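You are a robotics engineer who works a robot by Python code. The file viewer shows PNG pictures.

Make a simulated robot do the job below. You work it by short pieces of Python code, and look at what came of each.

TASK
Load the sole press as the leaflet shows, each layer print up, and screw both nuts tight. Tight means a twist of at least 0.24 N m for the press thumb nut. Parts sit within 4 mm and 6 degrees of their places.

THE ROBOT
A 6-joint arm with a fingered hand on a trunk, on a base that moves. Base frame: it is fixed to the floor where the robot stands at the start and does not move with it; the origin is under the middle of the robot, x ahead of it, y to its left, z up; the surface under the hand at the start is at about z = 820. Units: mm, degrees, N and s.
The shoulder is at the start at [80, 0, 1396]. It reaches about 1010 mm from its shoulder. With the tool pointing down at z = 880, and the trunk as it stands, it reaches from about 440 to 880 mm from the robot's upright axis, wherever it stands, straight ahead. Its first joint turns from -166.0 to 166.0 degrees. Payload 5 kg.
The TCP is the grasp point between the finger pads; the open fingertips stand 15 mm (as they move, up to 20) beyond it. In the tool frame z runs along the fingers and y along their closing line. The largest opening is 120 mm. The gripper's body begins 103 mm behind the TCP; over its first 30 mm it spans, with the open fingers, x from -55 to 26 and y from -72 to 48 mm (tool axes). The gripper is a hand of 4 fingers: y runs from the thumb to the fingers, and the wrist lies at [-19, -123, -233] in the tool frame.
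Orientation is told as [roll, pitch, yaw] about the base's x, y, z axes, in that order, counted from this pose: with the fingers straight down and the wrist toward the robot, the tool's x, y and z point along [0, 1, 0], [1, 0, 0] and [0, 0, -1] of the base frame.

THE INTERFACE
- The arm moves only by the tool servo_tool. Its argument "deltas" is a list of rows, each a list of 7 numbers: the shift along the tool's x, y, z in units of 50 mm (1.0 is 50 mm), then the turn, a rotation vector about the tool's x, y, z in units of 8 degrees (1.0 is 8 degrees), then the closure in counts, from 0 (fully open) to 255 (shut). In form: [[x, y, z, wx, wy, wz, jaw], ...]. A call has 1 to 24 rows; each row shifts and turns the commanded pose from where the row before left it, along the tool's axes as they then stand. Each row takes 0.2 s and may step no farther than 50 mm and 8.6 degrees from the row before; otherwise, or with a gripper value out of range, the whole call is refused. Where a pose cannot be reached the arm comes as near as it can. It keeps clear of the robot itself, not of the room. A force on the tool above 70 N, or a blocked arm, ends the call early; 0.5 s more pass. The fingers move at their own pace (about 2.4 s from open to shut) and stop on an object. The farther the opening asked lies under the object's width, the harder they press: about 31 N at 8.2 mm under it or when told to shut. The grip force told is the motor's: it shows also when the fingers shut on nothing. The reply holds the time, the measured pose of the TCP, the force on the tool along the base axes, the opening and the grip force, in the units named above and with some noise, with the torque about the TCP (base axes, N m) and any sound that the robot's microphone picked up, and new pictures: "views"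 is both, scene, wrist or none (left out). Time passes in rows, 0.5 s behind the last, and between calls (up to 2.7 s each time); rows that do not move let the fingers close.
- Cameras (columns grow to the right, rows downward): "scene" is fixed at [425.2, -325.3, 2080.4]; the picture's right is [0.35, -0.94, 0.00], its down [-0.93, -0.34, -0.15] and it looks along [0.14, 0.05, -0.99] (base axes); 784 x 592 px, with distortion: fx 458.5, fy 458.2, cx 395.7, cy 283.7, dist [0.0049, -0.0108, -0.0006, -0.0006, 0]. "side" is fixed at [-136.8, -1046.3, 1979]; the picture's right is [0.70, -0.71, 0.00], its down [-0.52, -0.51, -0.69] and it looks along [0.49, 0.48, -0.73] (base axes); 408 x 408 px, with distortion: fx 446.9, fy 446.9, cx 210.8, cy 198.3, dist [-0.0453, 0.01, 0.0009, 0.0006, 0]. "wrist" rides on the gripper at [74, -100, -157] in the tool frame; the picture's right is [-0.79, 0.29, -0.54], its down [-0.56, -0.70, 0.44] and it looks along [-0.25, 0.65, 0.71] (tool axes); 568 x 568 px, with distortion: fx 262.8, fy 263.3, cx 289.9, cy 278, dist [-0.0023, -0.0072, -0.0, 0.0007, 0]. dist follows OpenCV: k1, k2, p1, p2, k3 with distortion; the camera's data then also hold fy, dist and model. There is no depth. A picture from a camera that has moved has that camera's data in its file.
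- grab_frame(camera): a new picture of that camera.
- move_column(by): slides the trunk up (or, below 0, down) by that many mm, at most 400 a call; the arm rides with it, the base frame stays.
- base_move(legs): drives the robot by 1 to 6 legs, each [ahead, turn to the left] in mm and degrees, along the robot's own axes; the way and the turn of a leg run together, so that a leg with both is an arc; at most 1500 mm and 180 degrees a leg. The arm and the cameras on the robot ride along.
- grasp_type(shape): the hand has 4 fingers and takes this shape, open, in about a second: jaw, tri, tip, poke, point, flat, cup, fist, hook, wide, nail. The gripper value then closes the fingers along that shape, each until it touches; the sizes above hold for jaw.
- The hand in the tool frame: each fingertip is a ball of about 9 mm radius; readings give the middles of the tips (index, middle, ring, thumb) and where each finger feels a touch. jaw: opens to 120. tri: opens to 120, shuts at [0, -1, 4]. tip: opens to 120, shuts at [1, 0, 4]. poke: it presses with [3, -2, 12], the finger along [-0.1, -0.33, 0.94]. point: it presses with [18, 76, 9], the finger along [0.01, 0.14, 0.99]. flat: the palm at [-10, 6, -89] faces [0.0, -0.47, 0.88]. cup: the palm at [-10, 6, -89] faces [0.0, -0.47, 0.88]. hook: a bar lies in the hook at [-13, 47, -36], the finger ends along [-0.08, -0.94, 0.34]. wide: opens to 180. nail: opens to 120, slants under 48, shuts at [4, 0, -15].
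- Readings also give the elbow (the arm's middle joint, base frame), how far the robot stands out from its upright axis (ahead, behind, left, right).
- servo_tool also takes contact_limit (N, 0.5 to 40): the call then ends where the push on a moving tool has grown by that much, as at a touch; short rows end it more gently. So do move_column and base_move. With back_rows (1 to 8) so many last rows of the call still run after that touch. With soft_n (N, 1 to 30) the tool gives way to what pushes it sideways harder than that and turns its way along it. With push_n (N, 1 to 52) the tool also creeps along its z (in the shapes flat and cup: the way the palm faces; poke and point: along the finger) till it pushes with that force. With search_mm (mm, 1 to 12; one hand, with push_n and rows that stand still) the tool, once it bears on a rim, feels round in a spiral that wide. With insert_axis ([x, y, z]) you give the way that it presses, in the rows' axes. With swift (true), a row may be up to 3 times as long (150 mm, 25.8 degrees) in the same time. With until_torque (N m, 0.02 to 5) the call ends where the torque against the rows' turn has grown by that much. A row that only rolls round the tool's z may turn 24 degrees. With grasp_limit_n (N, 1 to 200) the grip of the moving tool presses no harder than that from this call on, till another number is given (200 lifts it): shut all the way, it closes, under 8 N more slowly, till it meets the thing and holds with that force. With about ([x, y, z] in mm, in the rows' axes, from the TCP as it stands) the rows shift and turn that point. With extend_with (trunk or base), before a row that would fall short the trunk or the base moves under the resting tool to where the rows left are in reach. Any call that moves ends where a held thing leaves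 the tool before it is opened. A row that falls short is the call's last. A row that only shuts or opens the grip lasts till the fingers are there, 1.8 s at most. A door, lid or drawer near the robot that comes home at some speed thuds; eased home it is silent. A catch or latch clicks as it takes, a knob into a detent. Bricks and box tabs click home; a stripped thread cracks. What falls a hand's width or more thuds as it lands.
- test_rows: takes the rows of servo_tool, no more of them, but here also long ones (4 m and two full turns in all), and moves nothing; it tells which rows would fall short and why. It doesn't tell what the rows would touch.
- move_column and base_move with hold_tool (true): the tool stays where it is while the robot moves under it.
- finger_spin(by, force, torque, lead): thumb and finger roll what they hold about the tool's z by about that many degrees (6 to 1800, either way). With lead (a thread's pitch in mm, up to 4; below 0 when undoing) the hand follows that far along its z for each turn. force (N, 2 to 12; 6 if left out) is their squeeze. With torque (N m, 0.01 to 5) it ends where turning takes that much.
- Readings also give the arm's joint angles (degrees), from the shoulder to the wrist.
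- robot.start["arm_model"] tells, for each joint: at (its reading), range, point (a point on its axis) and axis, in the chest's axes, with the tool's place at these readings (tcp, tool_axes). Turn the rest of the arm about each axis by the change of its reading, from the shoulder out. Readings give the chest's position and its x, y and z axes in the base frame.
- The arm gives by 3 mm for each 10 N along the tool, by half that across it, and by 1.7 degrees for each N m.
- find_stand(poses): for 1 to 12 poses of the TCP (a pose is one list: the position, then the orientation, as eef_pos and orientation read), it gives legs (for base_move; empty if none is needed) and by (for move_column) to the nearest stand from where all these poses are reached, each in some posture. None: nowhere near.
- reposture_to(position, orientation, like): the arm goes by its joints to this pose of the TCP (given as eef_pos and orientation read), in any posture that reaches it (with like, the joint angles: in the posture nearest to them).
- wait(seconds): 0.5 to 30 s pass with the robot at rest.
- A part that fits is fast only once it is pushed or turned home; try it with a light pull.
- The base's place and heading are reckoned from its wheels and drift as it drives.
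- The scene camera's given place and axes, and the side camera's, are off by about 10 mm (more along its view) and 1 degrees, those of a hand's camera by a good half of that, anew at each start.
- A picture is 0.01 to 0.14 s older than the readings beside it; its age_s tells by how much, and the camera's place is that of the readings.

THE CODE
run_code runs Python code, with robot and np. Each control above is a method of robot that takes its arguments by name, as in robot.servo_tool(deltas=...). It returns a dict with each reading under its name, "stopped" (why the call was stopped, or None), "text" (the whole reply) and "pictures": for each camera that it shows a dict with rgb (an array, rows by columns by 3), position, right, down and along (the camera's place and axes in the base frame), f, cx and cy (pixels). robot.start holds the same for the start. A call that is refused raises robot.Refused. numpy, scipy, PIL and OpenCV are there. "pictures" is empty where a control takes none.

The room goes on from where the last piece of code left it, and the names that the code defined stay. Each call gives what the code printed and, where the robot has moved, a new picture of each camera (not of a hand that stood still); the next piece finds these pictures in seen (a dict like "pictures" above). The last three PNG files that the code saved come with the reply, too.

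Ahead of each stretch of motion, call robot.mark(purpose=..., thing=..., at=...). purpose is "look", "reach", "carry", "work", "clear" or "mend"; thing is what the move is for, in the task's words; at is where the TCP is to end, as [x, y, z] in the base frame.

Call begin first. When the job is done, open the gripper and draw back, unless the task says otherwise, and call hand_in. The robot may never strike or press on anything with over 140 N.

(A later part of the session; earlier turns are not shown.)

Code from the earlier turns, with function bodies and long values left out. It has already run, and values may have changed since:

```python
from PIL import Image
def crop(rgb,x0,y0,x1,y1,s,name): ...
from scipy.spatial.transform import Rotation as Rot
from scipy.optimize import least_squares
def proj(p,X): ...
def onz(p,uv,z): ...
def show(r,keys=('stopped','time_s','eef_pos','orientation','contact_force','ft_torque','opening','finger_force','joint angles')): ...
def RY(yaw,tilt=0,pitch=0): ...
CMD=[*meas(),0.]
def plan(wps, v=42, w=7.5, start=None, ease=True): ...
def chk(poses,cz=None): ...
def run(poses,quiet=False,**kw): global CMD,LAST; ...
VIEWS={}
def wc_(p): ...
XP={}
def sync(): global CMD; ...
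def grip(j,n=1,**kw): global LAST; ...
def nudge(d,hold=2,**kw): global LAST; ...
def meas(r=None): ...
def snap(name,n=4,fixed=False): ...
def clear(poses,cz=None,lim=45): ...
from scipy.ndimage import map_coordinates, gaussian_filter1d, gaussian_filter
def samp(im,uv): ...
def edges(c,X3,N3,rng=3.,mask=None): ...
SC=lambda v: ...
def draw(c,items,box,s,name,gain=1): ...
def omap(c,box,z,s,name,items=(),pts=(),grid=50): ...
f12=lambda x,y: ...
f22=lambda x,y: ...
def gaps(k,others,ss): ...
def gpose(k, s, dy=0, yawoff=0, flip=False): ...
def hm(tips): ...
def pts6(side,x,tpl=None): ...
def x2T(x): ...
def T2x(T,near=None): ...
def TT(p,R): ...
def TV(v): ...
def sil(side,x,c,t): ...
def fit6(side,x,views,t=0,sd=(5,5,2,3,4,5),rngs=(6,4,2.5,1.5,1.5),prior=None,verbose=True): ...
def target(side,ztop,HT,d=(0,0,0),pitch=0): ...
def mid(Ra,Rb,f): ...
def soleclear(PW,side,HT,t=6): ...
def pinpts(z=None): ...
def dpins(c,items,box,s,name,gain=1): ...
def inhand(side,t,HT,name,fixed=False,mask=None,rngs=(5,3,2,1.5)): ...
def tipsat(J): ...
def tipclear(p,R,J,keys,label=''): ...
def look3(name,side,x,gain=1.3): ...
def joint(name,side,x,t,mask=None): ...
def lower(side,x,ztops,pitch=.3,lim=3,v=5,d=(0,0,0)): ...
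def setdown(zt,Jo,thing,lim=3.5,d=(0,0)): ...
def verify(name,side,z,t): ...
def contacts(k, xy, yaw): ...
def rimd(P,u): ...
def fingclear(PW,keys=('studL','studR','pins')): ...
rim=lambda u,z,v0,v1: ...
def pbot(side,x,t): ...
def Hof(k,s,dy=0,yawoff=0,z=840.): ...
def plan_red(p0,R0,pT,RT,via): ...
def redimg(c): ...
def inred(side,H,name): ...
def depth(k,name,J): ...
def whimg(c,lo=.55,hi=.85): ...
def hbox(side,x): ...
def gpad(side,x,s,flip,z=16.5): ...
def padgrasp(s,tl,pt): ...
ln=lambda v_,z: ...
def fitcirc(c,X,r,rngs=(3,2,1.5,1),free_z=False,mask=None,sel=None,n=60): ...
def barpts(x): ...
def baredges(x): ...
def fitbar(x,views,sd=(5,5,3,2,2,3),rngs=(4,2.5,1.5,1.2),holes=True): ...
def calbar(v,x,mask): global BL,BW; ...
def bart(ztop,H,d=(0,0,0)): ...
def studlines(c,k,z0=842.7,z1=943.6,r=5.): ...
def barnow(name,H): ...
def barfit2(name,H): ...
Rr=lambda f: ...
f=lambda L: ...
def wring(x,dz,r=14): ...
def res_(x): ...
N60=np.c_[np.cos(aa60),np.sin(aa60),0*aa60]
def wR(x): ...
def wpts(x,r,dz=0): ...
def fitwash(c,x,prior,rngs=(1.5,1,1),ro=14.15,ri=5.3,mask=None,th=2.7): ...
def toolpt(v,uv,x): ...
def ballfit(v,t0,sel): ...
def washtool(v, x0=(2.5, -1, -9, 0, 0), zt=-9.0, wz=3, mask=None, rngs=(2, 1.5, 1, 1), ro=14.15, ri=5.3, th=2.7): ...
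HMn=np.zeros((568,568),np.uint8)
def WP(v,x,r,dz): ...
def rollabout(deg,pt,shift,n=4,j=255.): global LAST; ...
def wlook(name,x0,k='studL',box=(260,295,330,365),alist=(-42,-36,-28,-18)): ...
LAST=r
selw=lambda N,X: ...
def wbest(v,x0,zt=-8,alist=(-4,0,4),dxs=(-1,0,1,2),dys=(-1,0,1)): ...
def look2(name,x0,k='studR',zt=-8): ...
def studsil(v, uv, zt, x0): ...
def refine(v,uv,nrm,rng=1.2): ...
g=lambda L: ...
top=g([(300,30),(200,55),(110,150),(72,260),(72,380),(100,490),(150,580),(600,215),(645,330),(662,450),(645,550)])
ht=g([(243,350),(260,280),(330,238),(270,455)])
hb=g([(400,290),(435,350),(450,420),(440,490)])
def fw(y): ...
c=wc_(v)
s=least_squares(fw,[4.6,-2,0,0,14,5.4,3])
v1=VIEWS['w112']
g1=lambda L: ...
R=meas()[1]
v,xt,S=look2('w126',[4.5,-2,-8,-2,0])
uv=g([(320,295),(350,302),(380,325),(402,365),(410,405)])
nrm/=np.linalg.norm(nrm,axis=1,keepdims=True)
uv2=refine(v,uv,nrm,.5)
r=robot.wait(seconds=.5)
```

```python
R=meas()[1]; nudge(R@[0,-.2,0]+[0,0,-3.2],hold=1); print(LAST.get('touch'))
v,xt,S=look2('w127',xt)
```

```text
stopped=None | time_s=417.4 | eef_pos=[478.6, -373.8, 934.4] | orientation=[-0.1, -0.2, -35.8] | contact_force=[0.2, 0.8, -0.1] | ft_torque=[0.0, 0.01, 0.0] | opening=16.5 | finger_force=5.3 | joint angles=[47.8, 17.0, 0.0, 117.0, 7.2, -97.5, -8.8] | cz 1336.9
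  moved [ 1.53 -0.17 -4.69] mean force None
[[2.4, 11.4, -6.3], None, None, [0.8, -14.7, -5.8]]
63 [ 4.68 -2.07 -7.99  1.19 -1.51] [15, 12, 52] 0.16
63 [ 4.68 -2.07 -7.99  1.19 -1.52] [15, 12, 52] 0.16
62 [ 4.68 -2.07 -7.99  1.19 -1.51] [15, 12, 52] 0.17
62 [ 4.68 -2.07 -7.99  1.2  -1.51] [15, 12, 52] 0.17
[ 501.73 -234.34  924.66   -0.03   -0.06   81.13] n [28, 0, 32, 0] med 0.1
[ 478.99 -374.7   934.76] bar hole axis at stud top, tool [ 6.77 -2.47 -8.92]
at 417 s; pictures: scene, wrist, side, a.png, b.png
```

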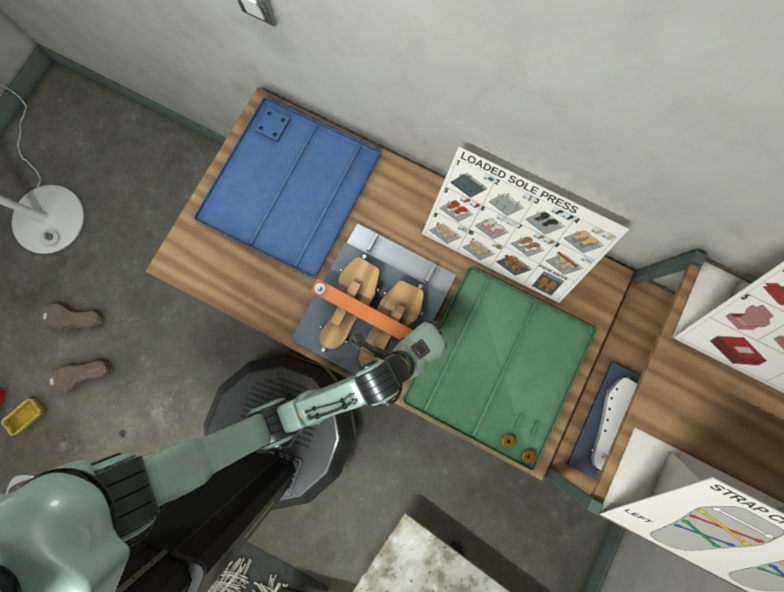

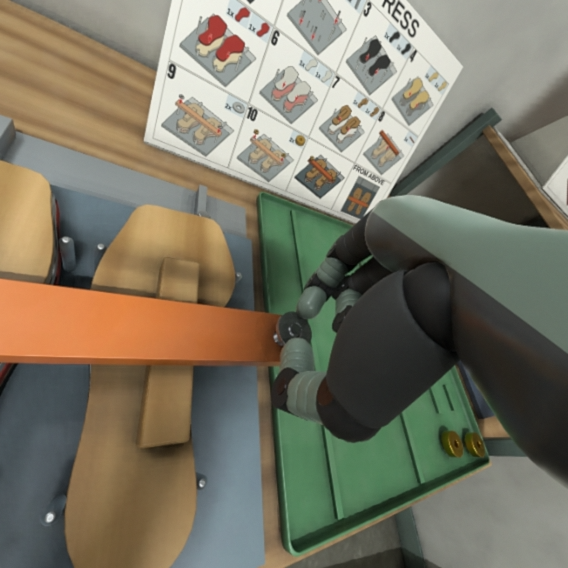

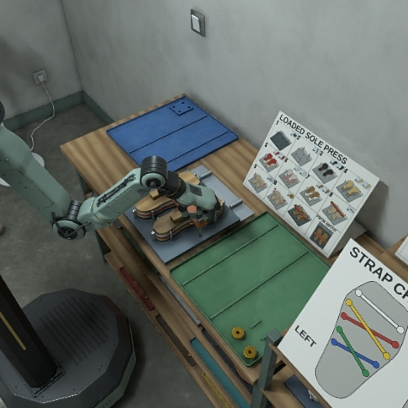

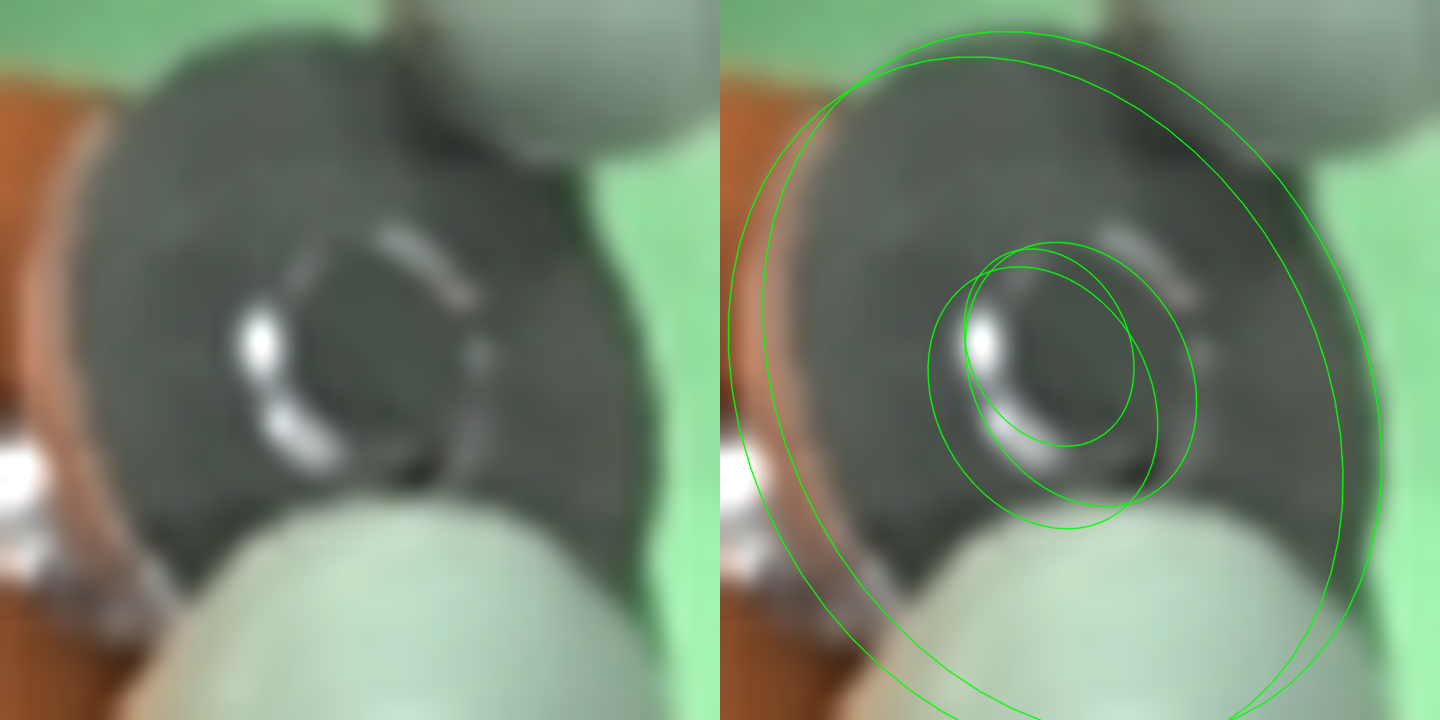

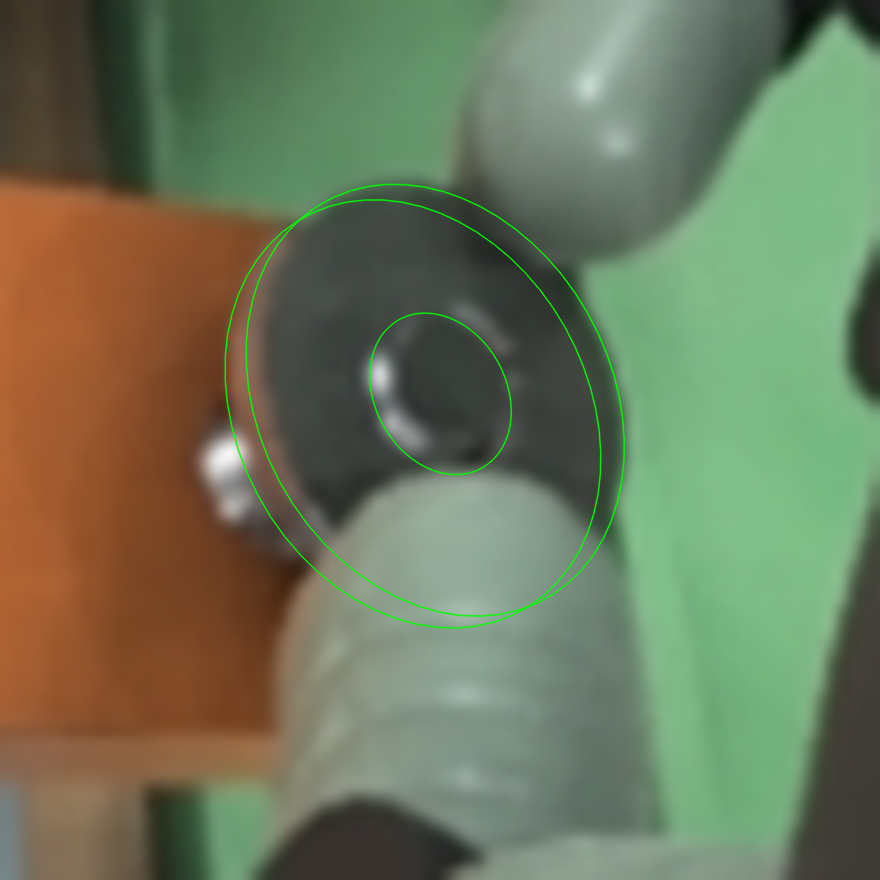

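```python
p,R=meas(); dn=R.T@[0,0,-1.]
r=robot.servo_tool(deltas=[[*map(float,dn*s_/50),0,0,0,255.] for s_ in (4,4,3.5,2.5)],contact_limit=3); LAST=r; sync(); show(r); print(r.get('touch'),CMD[0])
v=snap('w128',6); a=np.array(crop(np.clip(v['rgb']*1.4,0,255).astype(np.uint8),250,290,340,380,8,'a.png'))
if CMD[0][2]<925:
    robot.mark(purpose='clear',thing='washer',at=[470.,-400.,965.]); grip(168,1)
    v=snap('w129',6); b=np.array(crop(np.clip(v['rgb']*1.4,0,255).astype(np.uint8),250,290,340,380,8,'a.png')); Image.fromarray(np.hstack([a,b])).save('a.png')
```

```text
stopped=None | time_s=418.5 | eef_pos=[478.9, -373.6, 922.5] | orientation=[-0.1, -0.2, -35.8] | contact_force=[-0.2, 0.8, -0.3] | ft_torque=[0.05, 0.0, 0.0] | opening=17.1 | finger_force=5.1 | joint angles=[47.8, 15.9, 0.0, 116.1, 7.2, -95.4, -9.0] | cz 1336.9
[[1.4, 11.2, -6.8], None, None, [1.5, -15.3, -6.2]] [ 478.01 -372.71  921.62]
stopped=None | time_s=419.9 | eef_pos=[479.0, -373.7, 922.5] | orientation=[-0.1, -0.2, -35.8] | contact_force=[0.0, -0.1, 0.2] | ft_torque=[0.0, 0.02, -0.01] | opening=40.6 | finger_force=0.0 | joint angles=[47.8, 15.9, 0.0, 116.1, 7.2, -95.4, -9.0] | cz 1337.0
  tips [[3.5, 29.8, -15.4], [-11.6, -5.0, -56.2], [-33.3, -8.7, -66.1], [1.7, -30.8, -15.6]] {}
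at 420 s; pictures: scene, wrist, side, a.png
```

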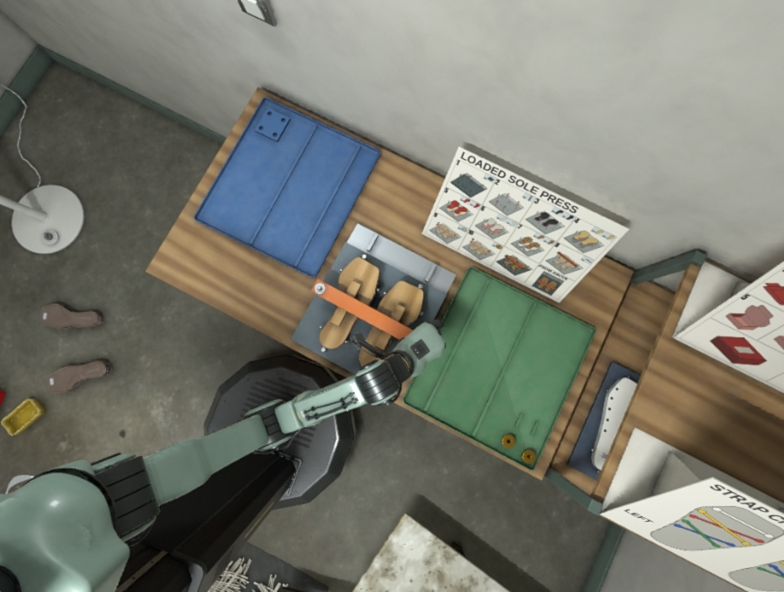

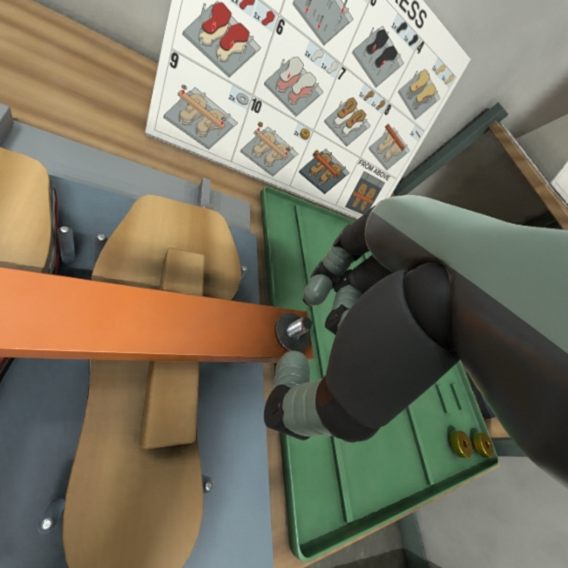

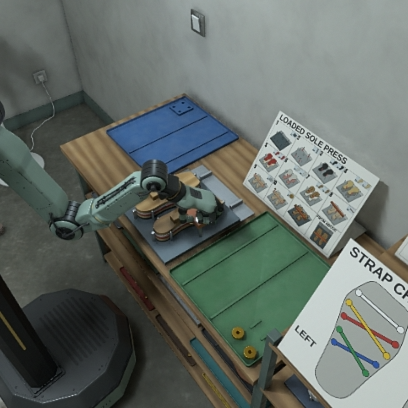

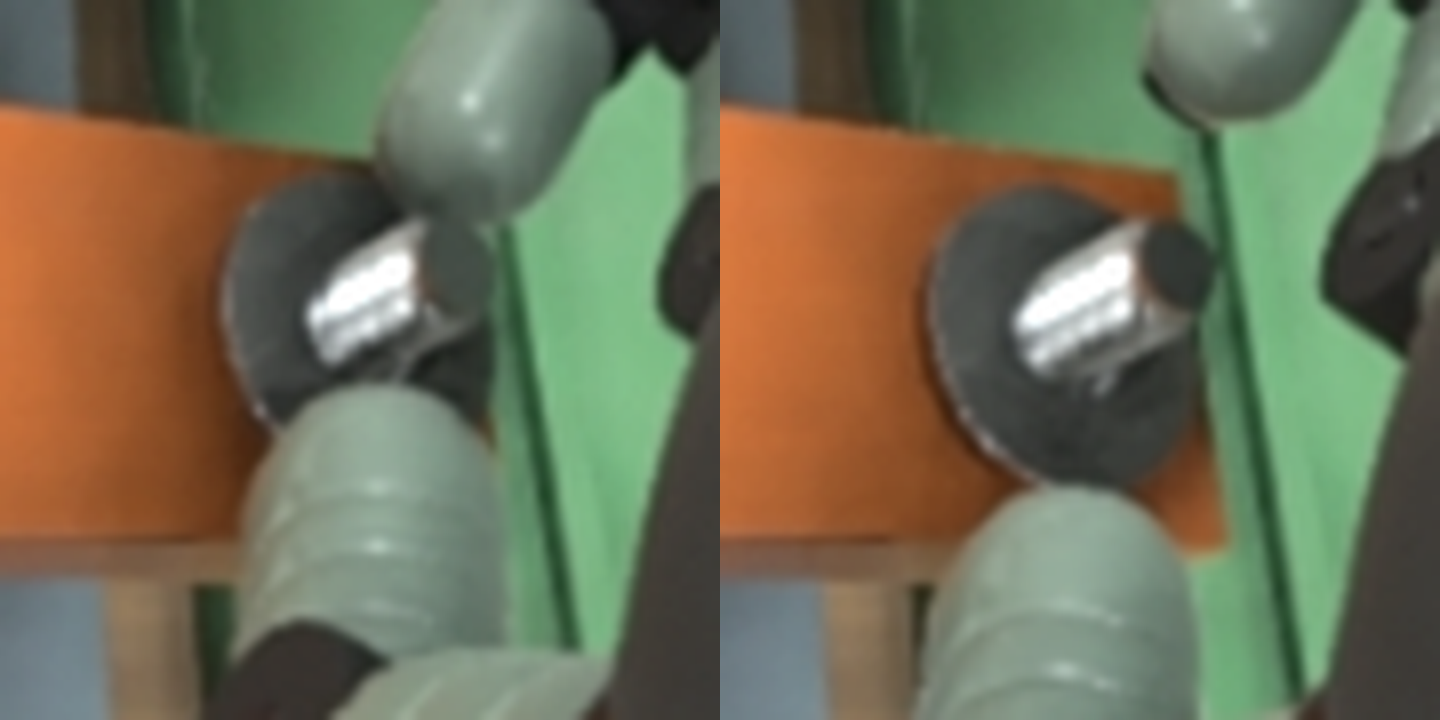

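```python
ims=[]
for n in ('w119','w121','w123'):
    vv=VIEWS[n]; ims.append(np.array(crop(np.clip(vv['rgb']*1.5,0,255).astype(np.uint8),190,400,410,520,6,'a.png')))
Image.fromarray(np.vstack(ims[1:])).save('a.png')
ims=[]
for n in ('w121','w123','w108','w102'):
    vv=VIEWS[n]; omap(wc_(vv)|{'rgb':np.clip(vv['rgb']*1.4,0,255).astype(np.uint8)},(260,350,-780,-655),839.8,6,'b.png',grid=10); ims.append(np.array(Image.open('b.png')))
Image.fromarray(np.vstack([np.hstack(ims[:2]),np.hstack(ims[2:])])).save('b.png')
```

```text
at 420 s; pictures: a.png, b.png
```

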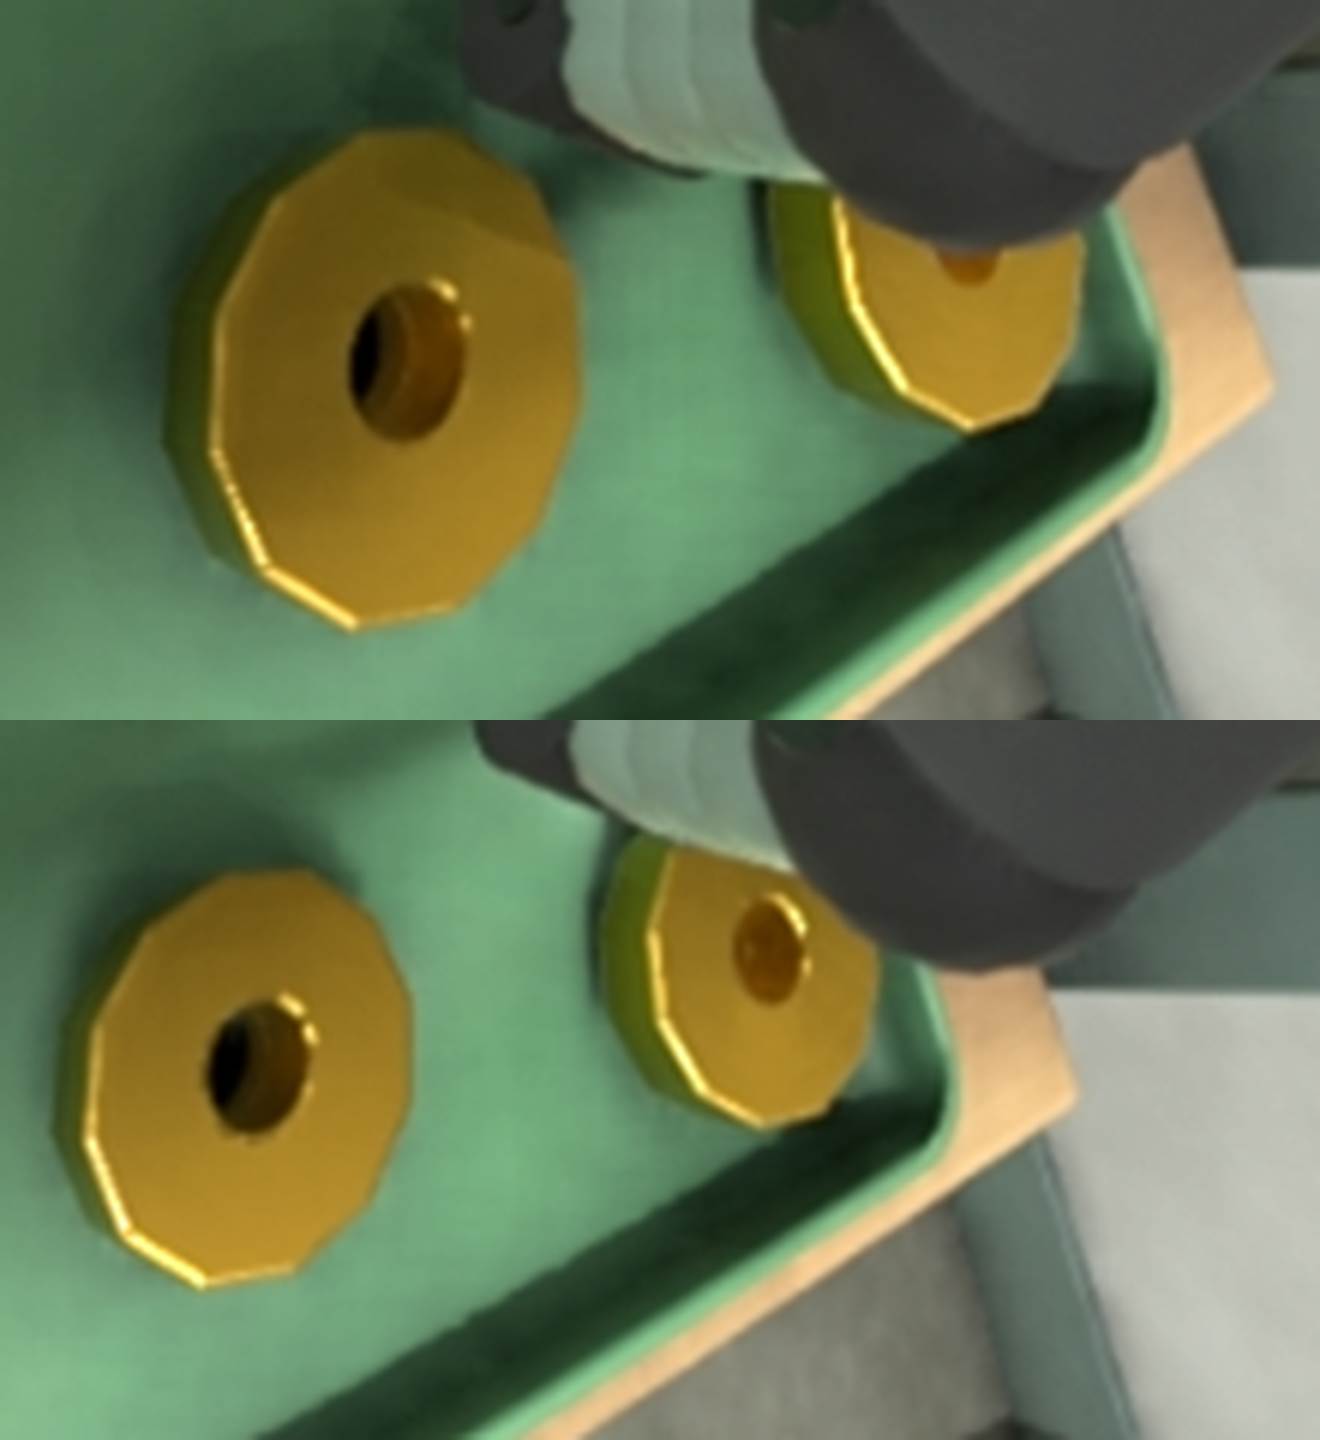

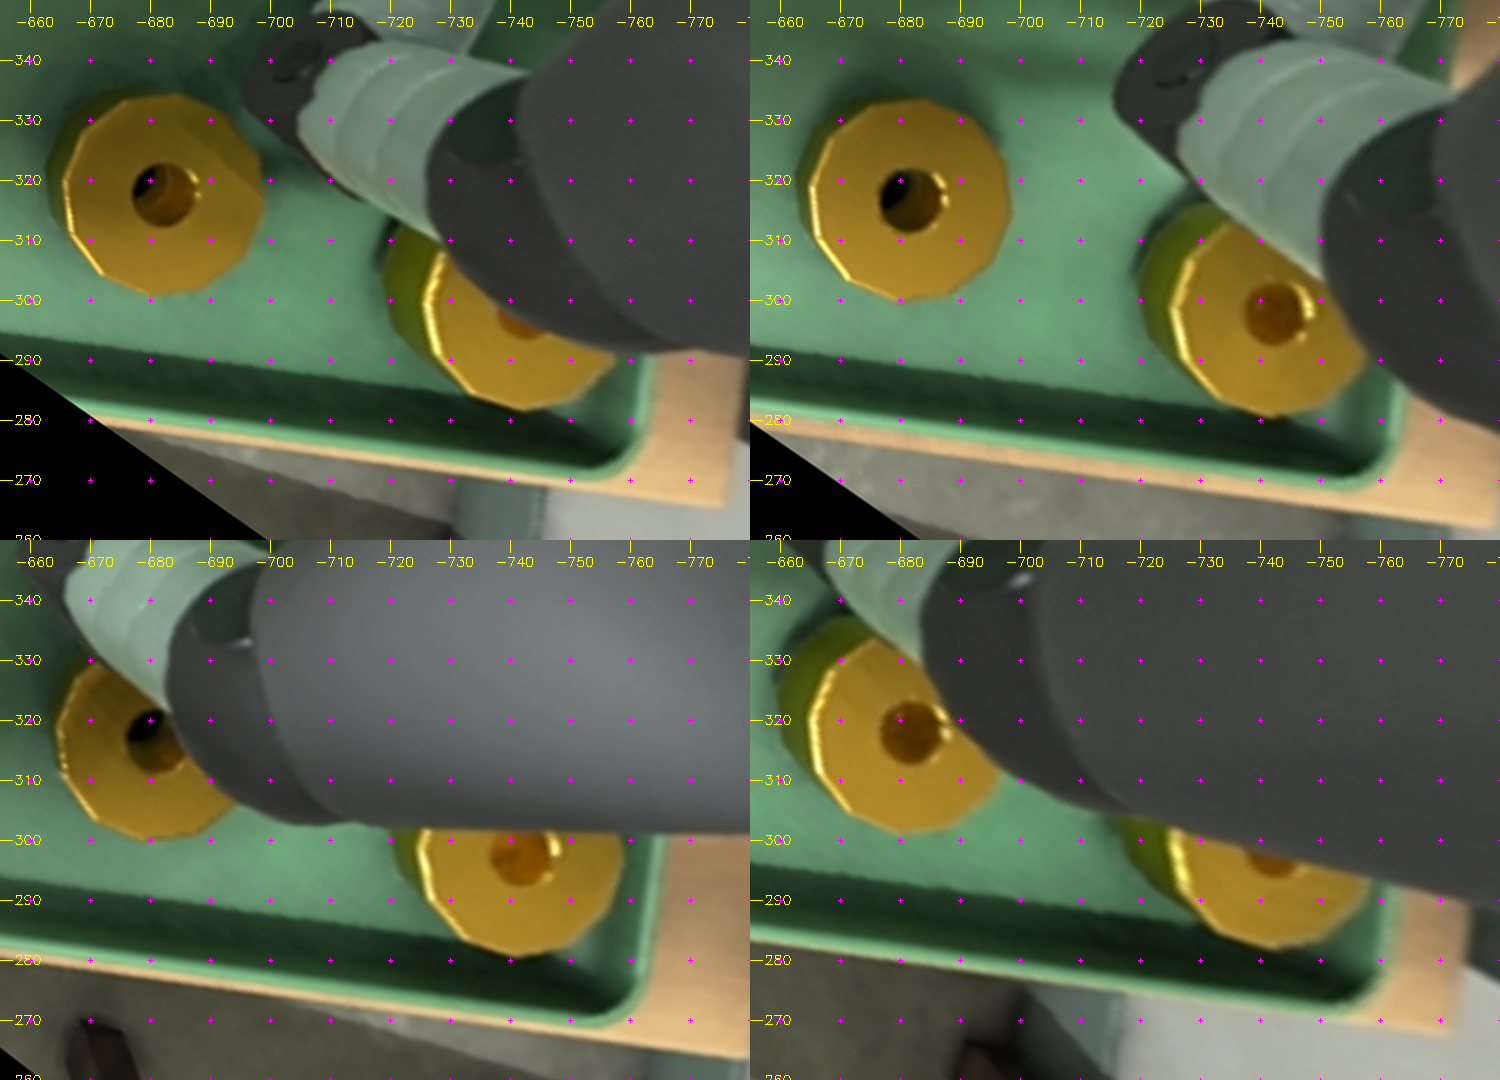

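```python
N1=np.array([317.2,-682.1,839.8]); Rn=RY(-52.6,0,-1.2); PC=np.array([0.3,0,0])
pn=np.r_[N1[:2],872]-Rn@PC
sync(); p0,R0=CMD[0],CMD[1]
PW=plan([(p0+[0,0,26],R0,168),(p0+[-18,-45,36],mid(R0,Rn,.15),168),(pn+[35,70,42],mid(R0,Rn,.9),168),(pn,Rn,168)],v=44)
chk(PW); clear(PW)
robot.mark(purpose='reach',thing='press thumb nut',at=[float(pn[0]),float(pn[1]),840.])
run(PW)
r=robot.grasp_type(shape='tip'); LAST=r; CMD[2]=0
v=snap('w130',8,True); c=wc_(v); print(v['eef'])
def nutpts(x,dz=0,R12=17.,m=5):
    # x: top centre (base), yaw of a vertex, tilt about base x, y
    a=np.radians(x[3])+np.arange(13)*np.pi/6; V=R12*np.c_[np.cos(a),np.sin(a),0*a]; t=(np.arange(m)+1)/(m+1)
    P=np.vstack([V[i]+t[:,None]*(V[i+1]-V[i]) for i in range(12)]); an=np.repeat(a[:12]+np.pi/12,m); N=np.c_[np.cos(an),np.sin(an),0*an]
    Rr=Rot.from_rotvec(np.radians([x[4],x[5],0])).as_matrix(); return x[:3]+(P+[0,0,dz])@Rr.T,N@Rr.T,x[:3]+(V+[0,0,dz])@Rr.T,Rr
def fitnut(c,x,sd=(9,9,.01,9,.01,.01),rngs=(2.5,1.5,1,1),mask=None,H=15.6,R12=17.,rh=5.25,sel=None):
    x=np.array(x,float); x0=x.copy(); sd=np.array(sd,float)
    def G(y):
        a=nutpts(y,0,R12); b=nutpts(y,-H,R12); return [(a[0],a[1]),(b[0],b[1]),(y[:3]+rh*N60@a[3].T,N60@a[3].T)]
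    for rng in rngs:
        E=[]
        for gi,(P,N) in enumerate(G(x)):
            e,nn,ok=edges(c,P,N,rng,mask); d=c['position']-x[:3]; d[2]=0; d/=np.linalg.norm(d)
            if gi==0: ok&=N@d<0.0
            if gi==1: ok&=N@d>.25
            if sel is not None: ok&=sel(gi,P,N)
            E.append((e,nn,ok))
        s=least_squares(lambda y:np.concatenate([np.sum((proj(c,P)-e)*nn,1)[ok] for (P,N),(e,nn,ok) in zip(G(y),E)]+[(y-x0)/sd*.3]),x,loss='cauchy',f_scale=.3); x=s.x
    return x,[int(e[2].sum()) for e in E],np.median(abs(s.fun)).round(2),[nutpts(x,0,R12)[2],nutpts(x,-H,R12)[2],G(x)[2][0]]
for n in ('w121','w123'): print(n,fitnut(wc_(VIEWS[n]),np.r_[N1,-7.6,0,0])[:3])
xn,n_,m_,it=fitnut(c,np.r_[N1,-7.6,0,0]); print(xn,n_,m_,v['R'].T@(xn[:3]-v['eef']))
draw(c,it,(220,270,380,430),6,'a.png',1.3)
```

```text
11 rows; q min [  48.   18.    0.   71.    7. -100.  -24.] max [ 77.  37.   0. 118.  15. -73.  -9.]
clearance {}
stopped=None | time_s=422.6 | eef_pos=[315.2, -683.1, 871.1] | orientation=[0.4, -0.9, -52.7] | contact_force=[0.4, 0.9, 0.3] | ft_torque=[-0.02, -0.03, 0.02] | opening=40.9 | finger_force=0.0 | joint angles=[76.6, 36.9, 0.0, 70.9, 15.4, -73.0, -23.7] | cz 1337.0
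  err [-1.74  0.55 -1.11] [ 0.36 -0.21 -0.02]
[ 315.52 -681.62  870.72]
w121 (array([ 317.5 , -682.18,  839.8 ,   -8.06,   -0.  ,   -0.  ]), [30, 5, 60], np.float64(0.12))
w123 (array([ 316.58, -681.75,  839.8 ,   -7.76,   -0.  ,    0.  ]), [30, 12, 60], np.float64(0.16))
[ 317.2 -682.1  839.8   -7.6    0.     0. ] [0, 0, 0] 0.0 [ 0.88  0.81 30.94]
at 427 s; pictures: scene, wrist, side, a.png
```

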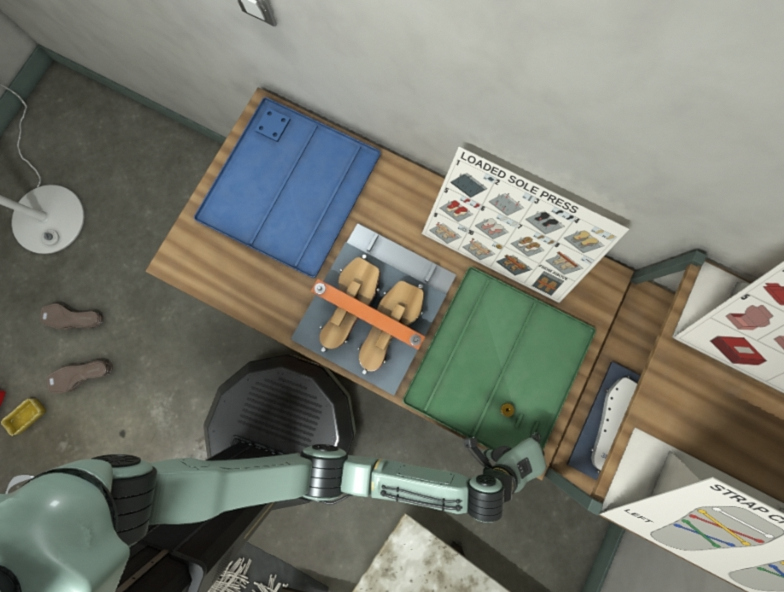

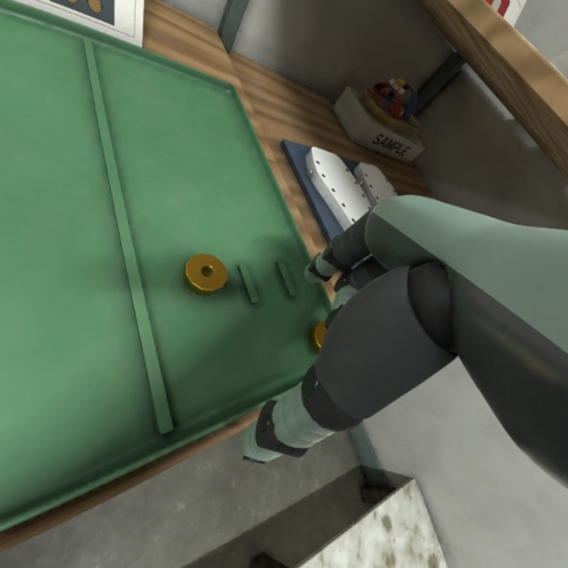

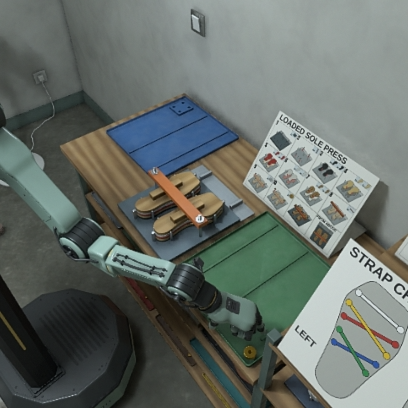

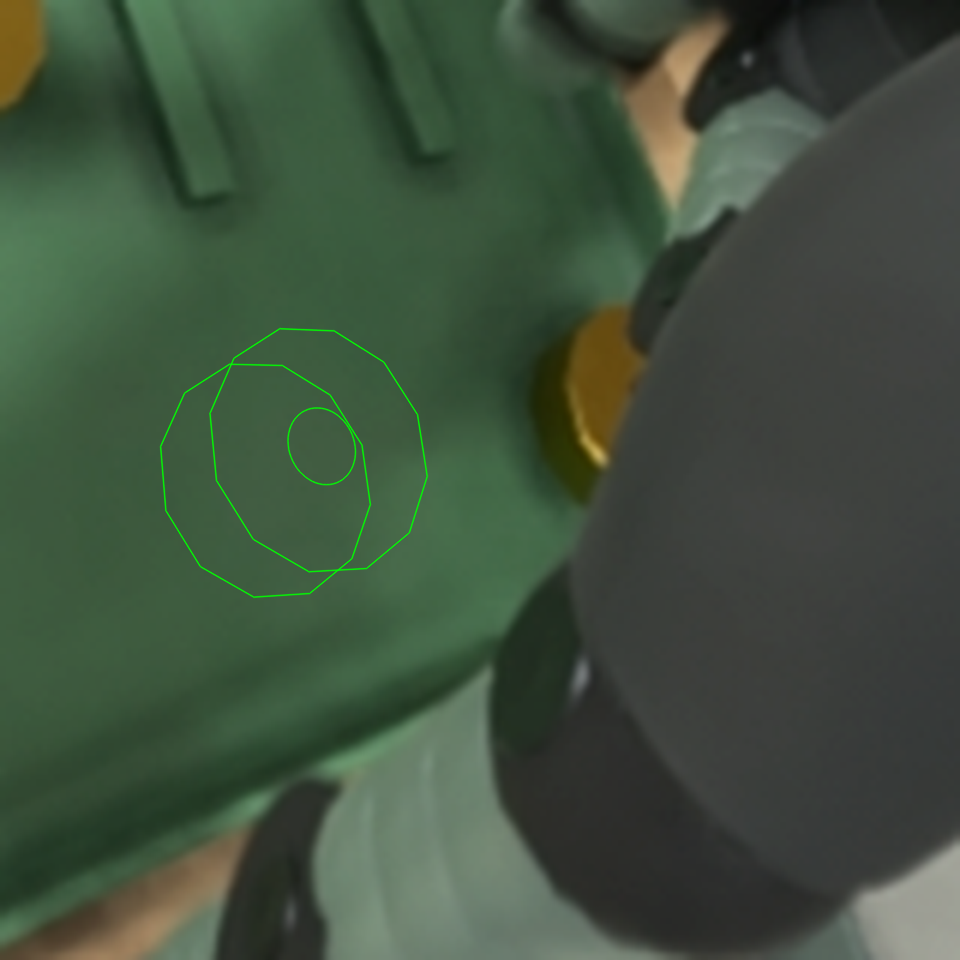

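```python
print(r['text'])
X0=onz(c,np.array([207.,271.]),839.8); print(X0)
best=None
for yw in (-20,-10,0):
    o=fitnut(c,np.r_[X0,yw,0,0]); print(o[:3])
    if best is None or o[2]<best[2]: best=o
xn=best[0]; draw(c,best[3],(160,230,310,320),7,'a.png',1.3)
s=SC(VIEWS['w130S']); omap(s,(250,500,-800,-560),836,4,'b.png',grid=50)
print('nut2',fitnut(c,np.r_[XP['nut2'],-7.6,0,0],mask=HMn)[:3])
```

```text
time_s: 423.6
eef_pos: [315.5, -682.8, 871.0]
orientation: [0.2, -1.0, -52.7]
contact_force: [0.4, -0.2, 0.2]
ft_torque: [-0.01, 0.0, -0.01]
opening: 110.5
finger_force: 0.0
shape: tip
fingertips: [[0.0, 64.4, 4.4], [-11.6, -5.0, -56.2], [-33.3, -8.7, -66.1], [-0.2, -67.9, 3.6]]
joint angles: [76.5, 36.8, 0.0, 71.1, 15.3, -72.9, -23.6]
elbow: [147.8, -268.9, 1033.9]
trunk travel left (down, up): [-616.0, 224.0]
robot x, y, heading: [0.6, 0.3, 0.2]
stands out: [368.0, 296.0, 338.0, 748.0]
chest position: [-0.2, 0.1, 1337.0]
chest axes: [[1.0, 0.0, 0.0], [0.0, 1.0, 0.0002], [0.0, -0.0002, 1.0]]
[ 392.56 -655.92  839.8 ]
(array([ 392.56, -655.95,  839.8 ,  -11.44,    0.  ,    0.  ]), [30, 15, 60], np.float64(0.23))
(array([ 392.53, -655.94,  839.8 ,  -10.28,    0.  ,    0.  ]), [30, 17, 60], np.float64(0.21))
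(array([ 392.57, -655.92,  839.8 ,   -6.94,    0.  ,    0.  ]), [30, 16, 60], np.float64(0.23))
nut2 (array([ 298.96, -743.33,  839.85,   -7.6 ,    0.  ,    0.  ]), [0, 0, 0], np.float64(0.0))
at 427 s; pictures: a.png, b.png
```

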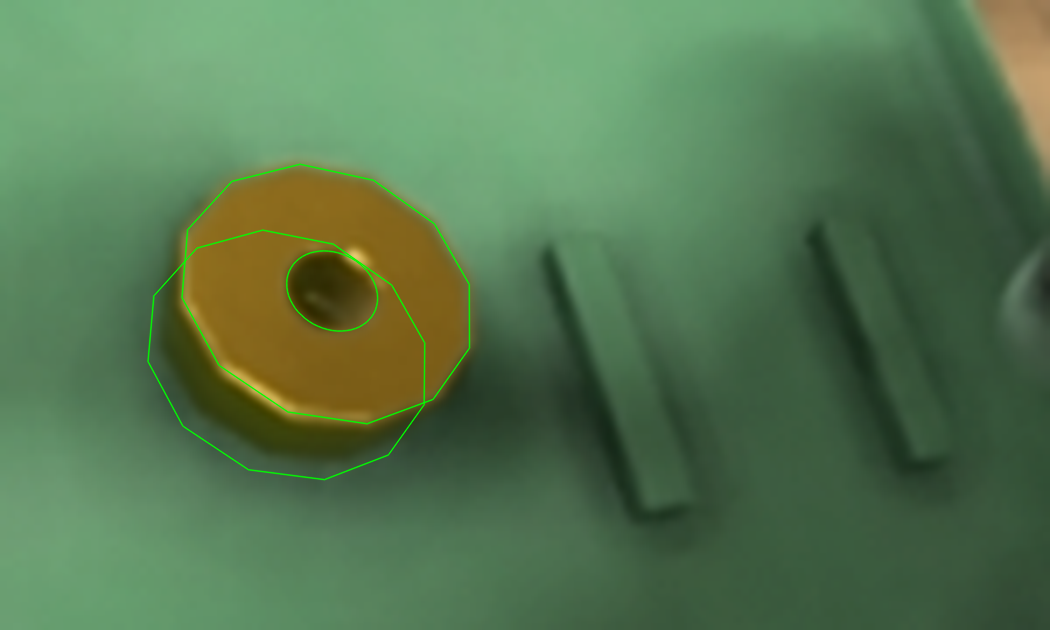

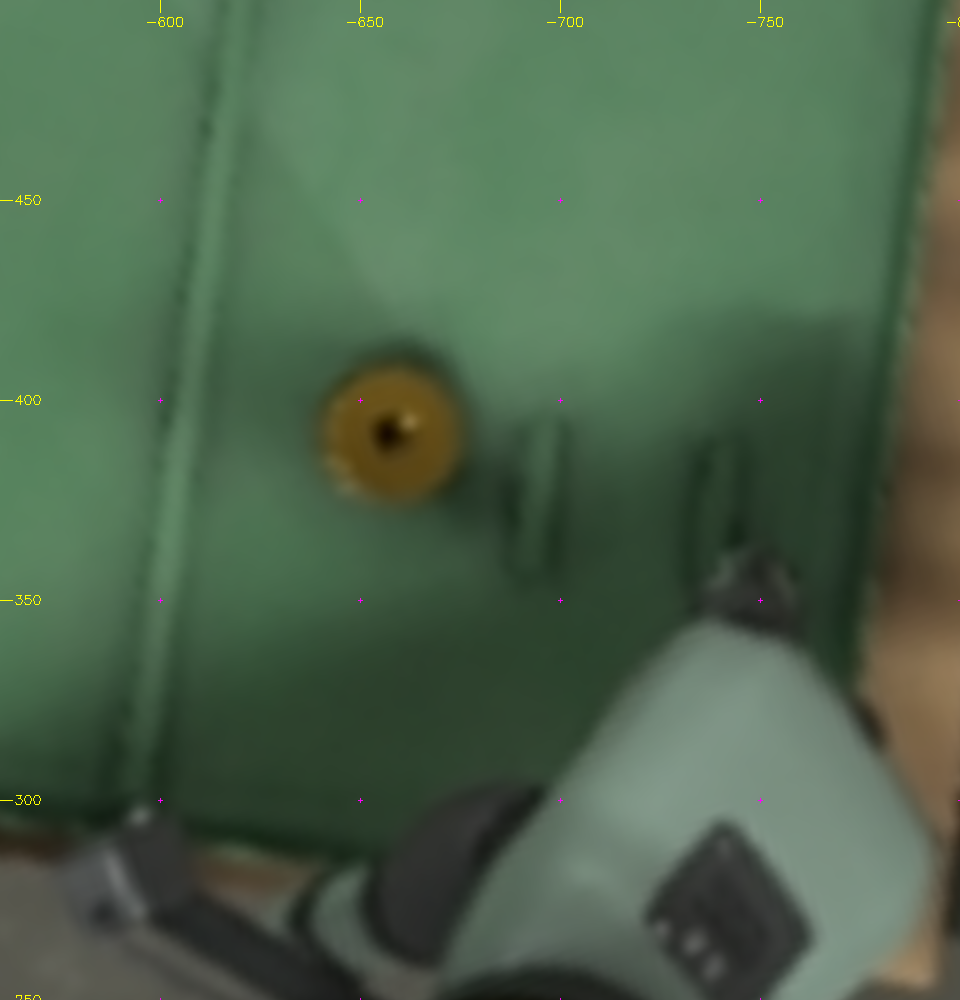

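```python
v=snap('w130',10,True); c=wc_(v)
for H_ in (9,10,11,12):
    o=fitnut(c,np.r_[X0,-10,0,0],H=H_); o2=fitnut(wc_(VIEWS['w121']),np.r_[N1,-7.6,0,0],H=H_); print(H_,np.round(o[0][:4],2),o[1:3],np.round(o2[0][:4],2),o2[1:3])
o=fitnut(c,np.r_[X0,-10,0,0],H=11); xn=o[0]
a=np.array(crop(np.clip(v['rgb']*1.6,0,255).astype(np.uint8),172,240,242,310,10,'a.png')); draw(c,o[3],(172,240,242,310),10,'a.png',1.6); Image.fromarray(np.hstack([a,np.array(Image.open('a.png'))])).save('a.png')
ims=[np.array(crop(np.clip(VIEWS[n]['rgb']*2.,0,255).astype(np.uint8),*b,10,'b.png')) for n,b in (('w129',(435,415,505,475)),('w124',(420,415,490,475)))]
Image.fromarray(np.hstack(ims)).save('b.png')
d=VIEWS['w130D']; crop(d['rgb'],200,290,290,380,10,'c.png')
```

```text
9 [ 392.49 -655.82  839.8    -9.81] ([30, 25, 60], np.float64(0.31)) [ 317.5  -682.15  839.8    -8.1 ] ([30, 14, 60], np.float64(0.13))
10 [ 392.45 -655.82  839.8    -9.54] ([30, 25, 60], np.float64(0.26)) [ 317.5  -682.14  839.8    -8.03] ([30, 16, 60], np.float64(0.12))
11 [ 392.58 -656.01  839.8    -8.12] ([30, 25, 60], np.float64(0.13)) [ 317.5  -682.19  839.8    -7.74] ([30, 17, 60], np.float64(0.09))
12 [ 392.68 -656.13  839.8    -9.76] ([30, 25, 60], np.float64(0.21)) [ 317.48 -682.2   839.8    -8.32] ([30, 18, 60], np.float64(0.14))
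at 432 s; pictures: a.png, b.png, c.png
```

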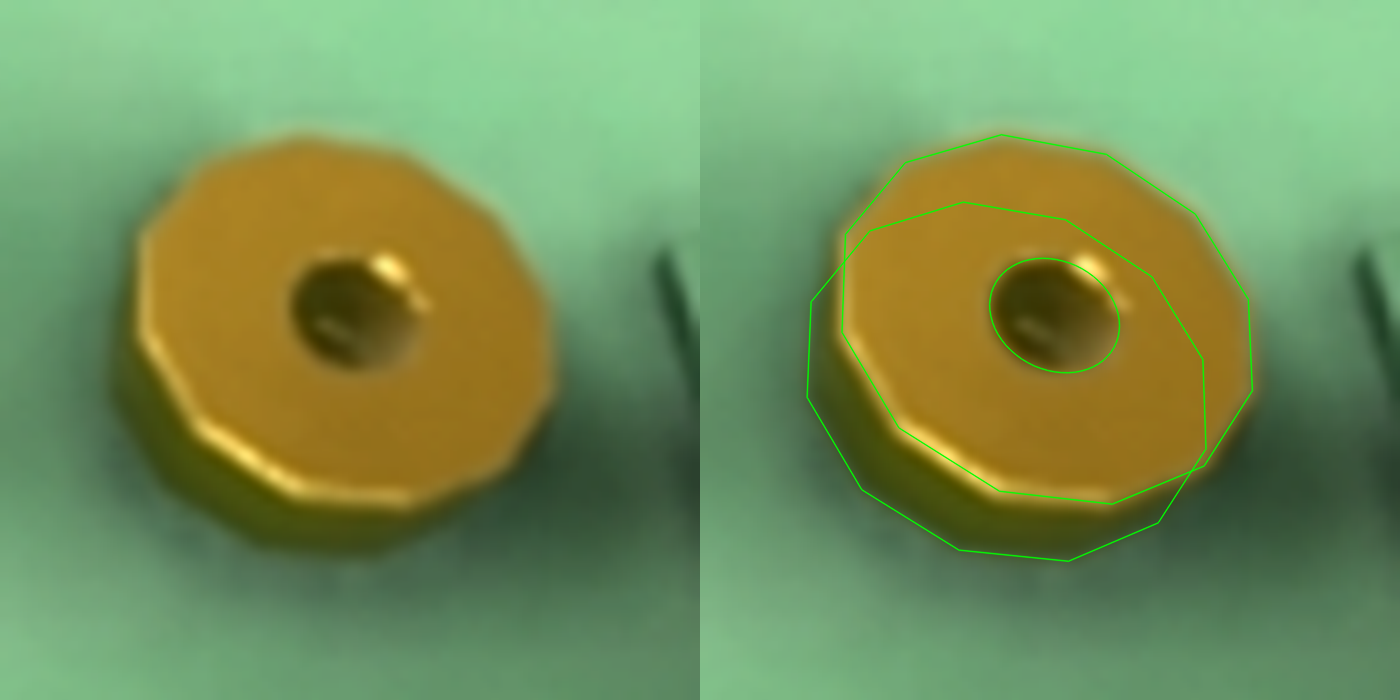

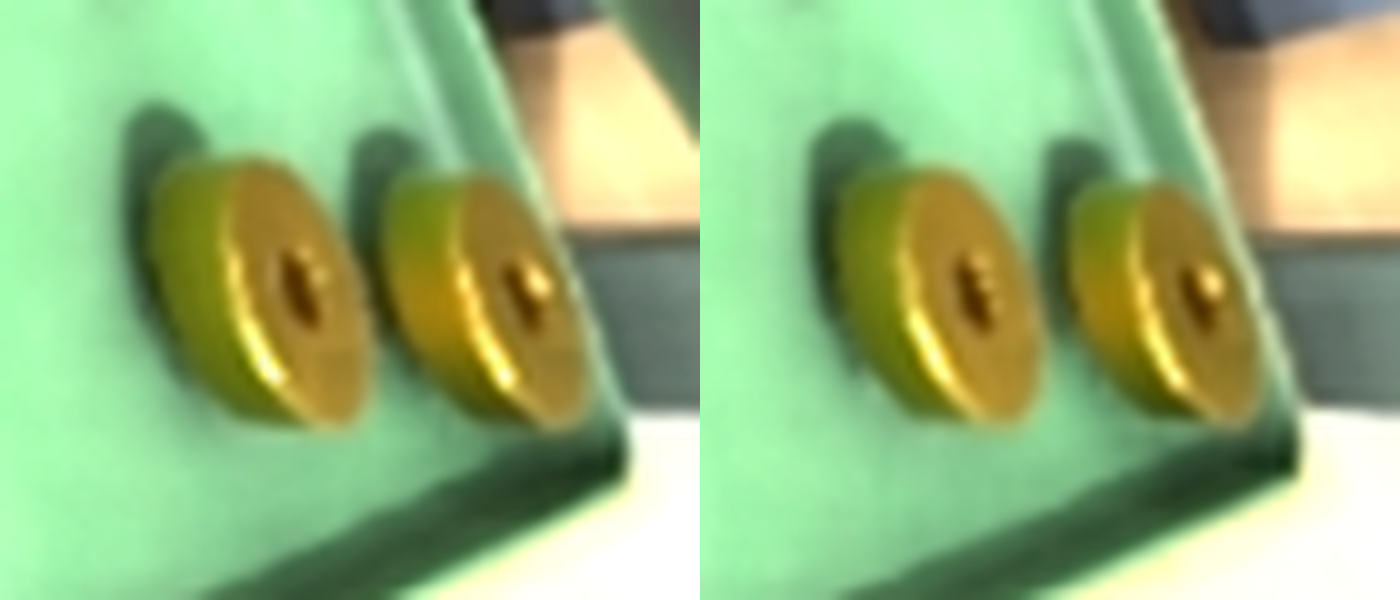

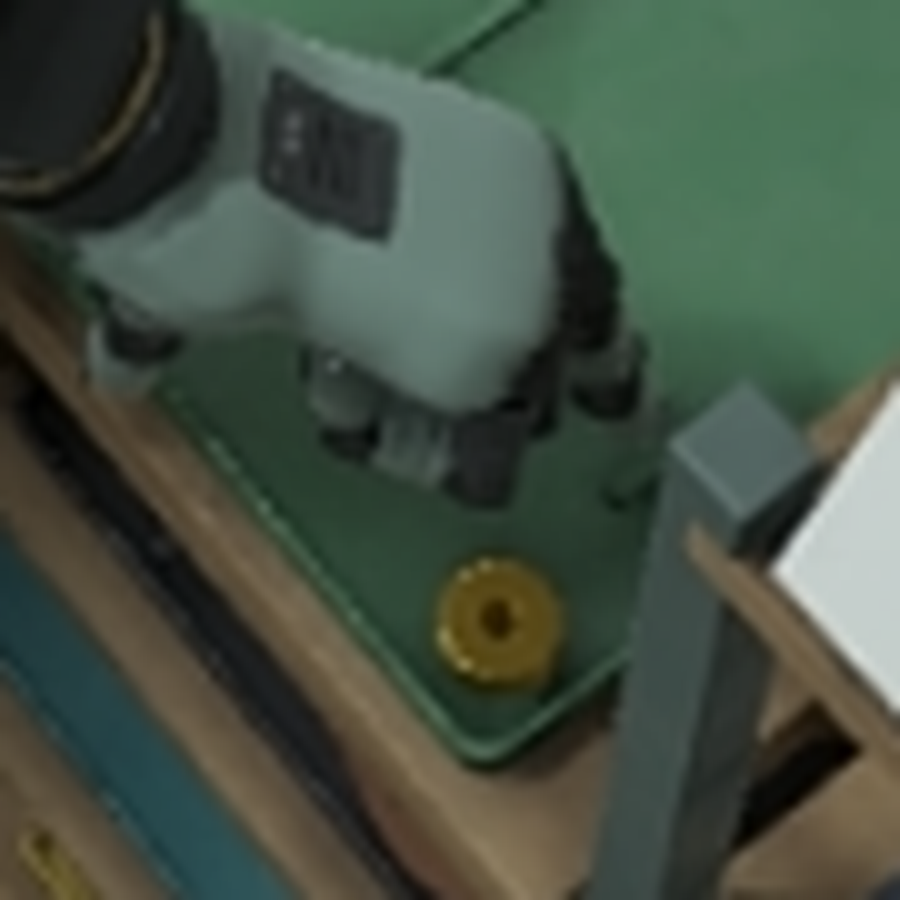

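```python
fr=[]
for i in range(6):
    r_=robot.grab_frame(camera='wrist'); p_=r_['pictures']['wrist']; fr.append(p_)
    o=fitnut(wc_(p_),xn,H=11,sd=(9,9,.01,9,3,3)); print(r_.get('time_s'),np.round(o[0],2),o[2])
print(r_['text'])
s1=robot.grab_frame(camera='scene')['pictures']['scene']; s0=VIEWS['w100S']
D=np.abs(s1['rgb'].astype(float)-s0['rgb']).sum(2); Image.fromarray(np.hstack([s1['rgb'][200:500,270:600],np.repeat(np.clip(D*2,0,255).astype(np.uint8)[200:500,270:600,None],3,2)])).resize((1650,750),Image.LANCZOS).save('a.png')
A=np.array([f['rgb'] for f in fr],float); Image.fromarray(np.clip(A.std(0).sum(2)*8,0,255).astype(np.uint8)).resize((852,852)).save('b.png')
```

```text
None [ 392.66 -656.08  839.8    -7.44    0.2     0.69] 0.12
None [ 392.64 -656.01  839.8    -8.47    0.37    0.64] 0.13
None [ 392.66 -656.01  839.8    -7.74    0.17    0.82] 0.15
None [ 392.62 -656.09  839.8    -9.21    0.42    0.71] 0.15
None [ 392.65 -656.    839.8    -8.52    0.21    0.63] 0.14
None [ 392.64 -655.97  839.8    -8.46    0.21    1.  ] 0.14
taken
at 436 s; pictures: a.png, b.png
```

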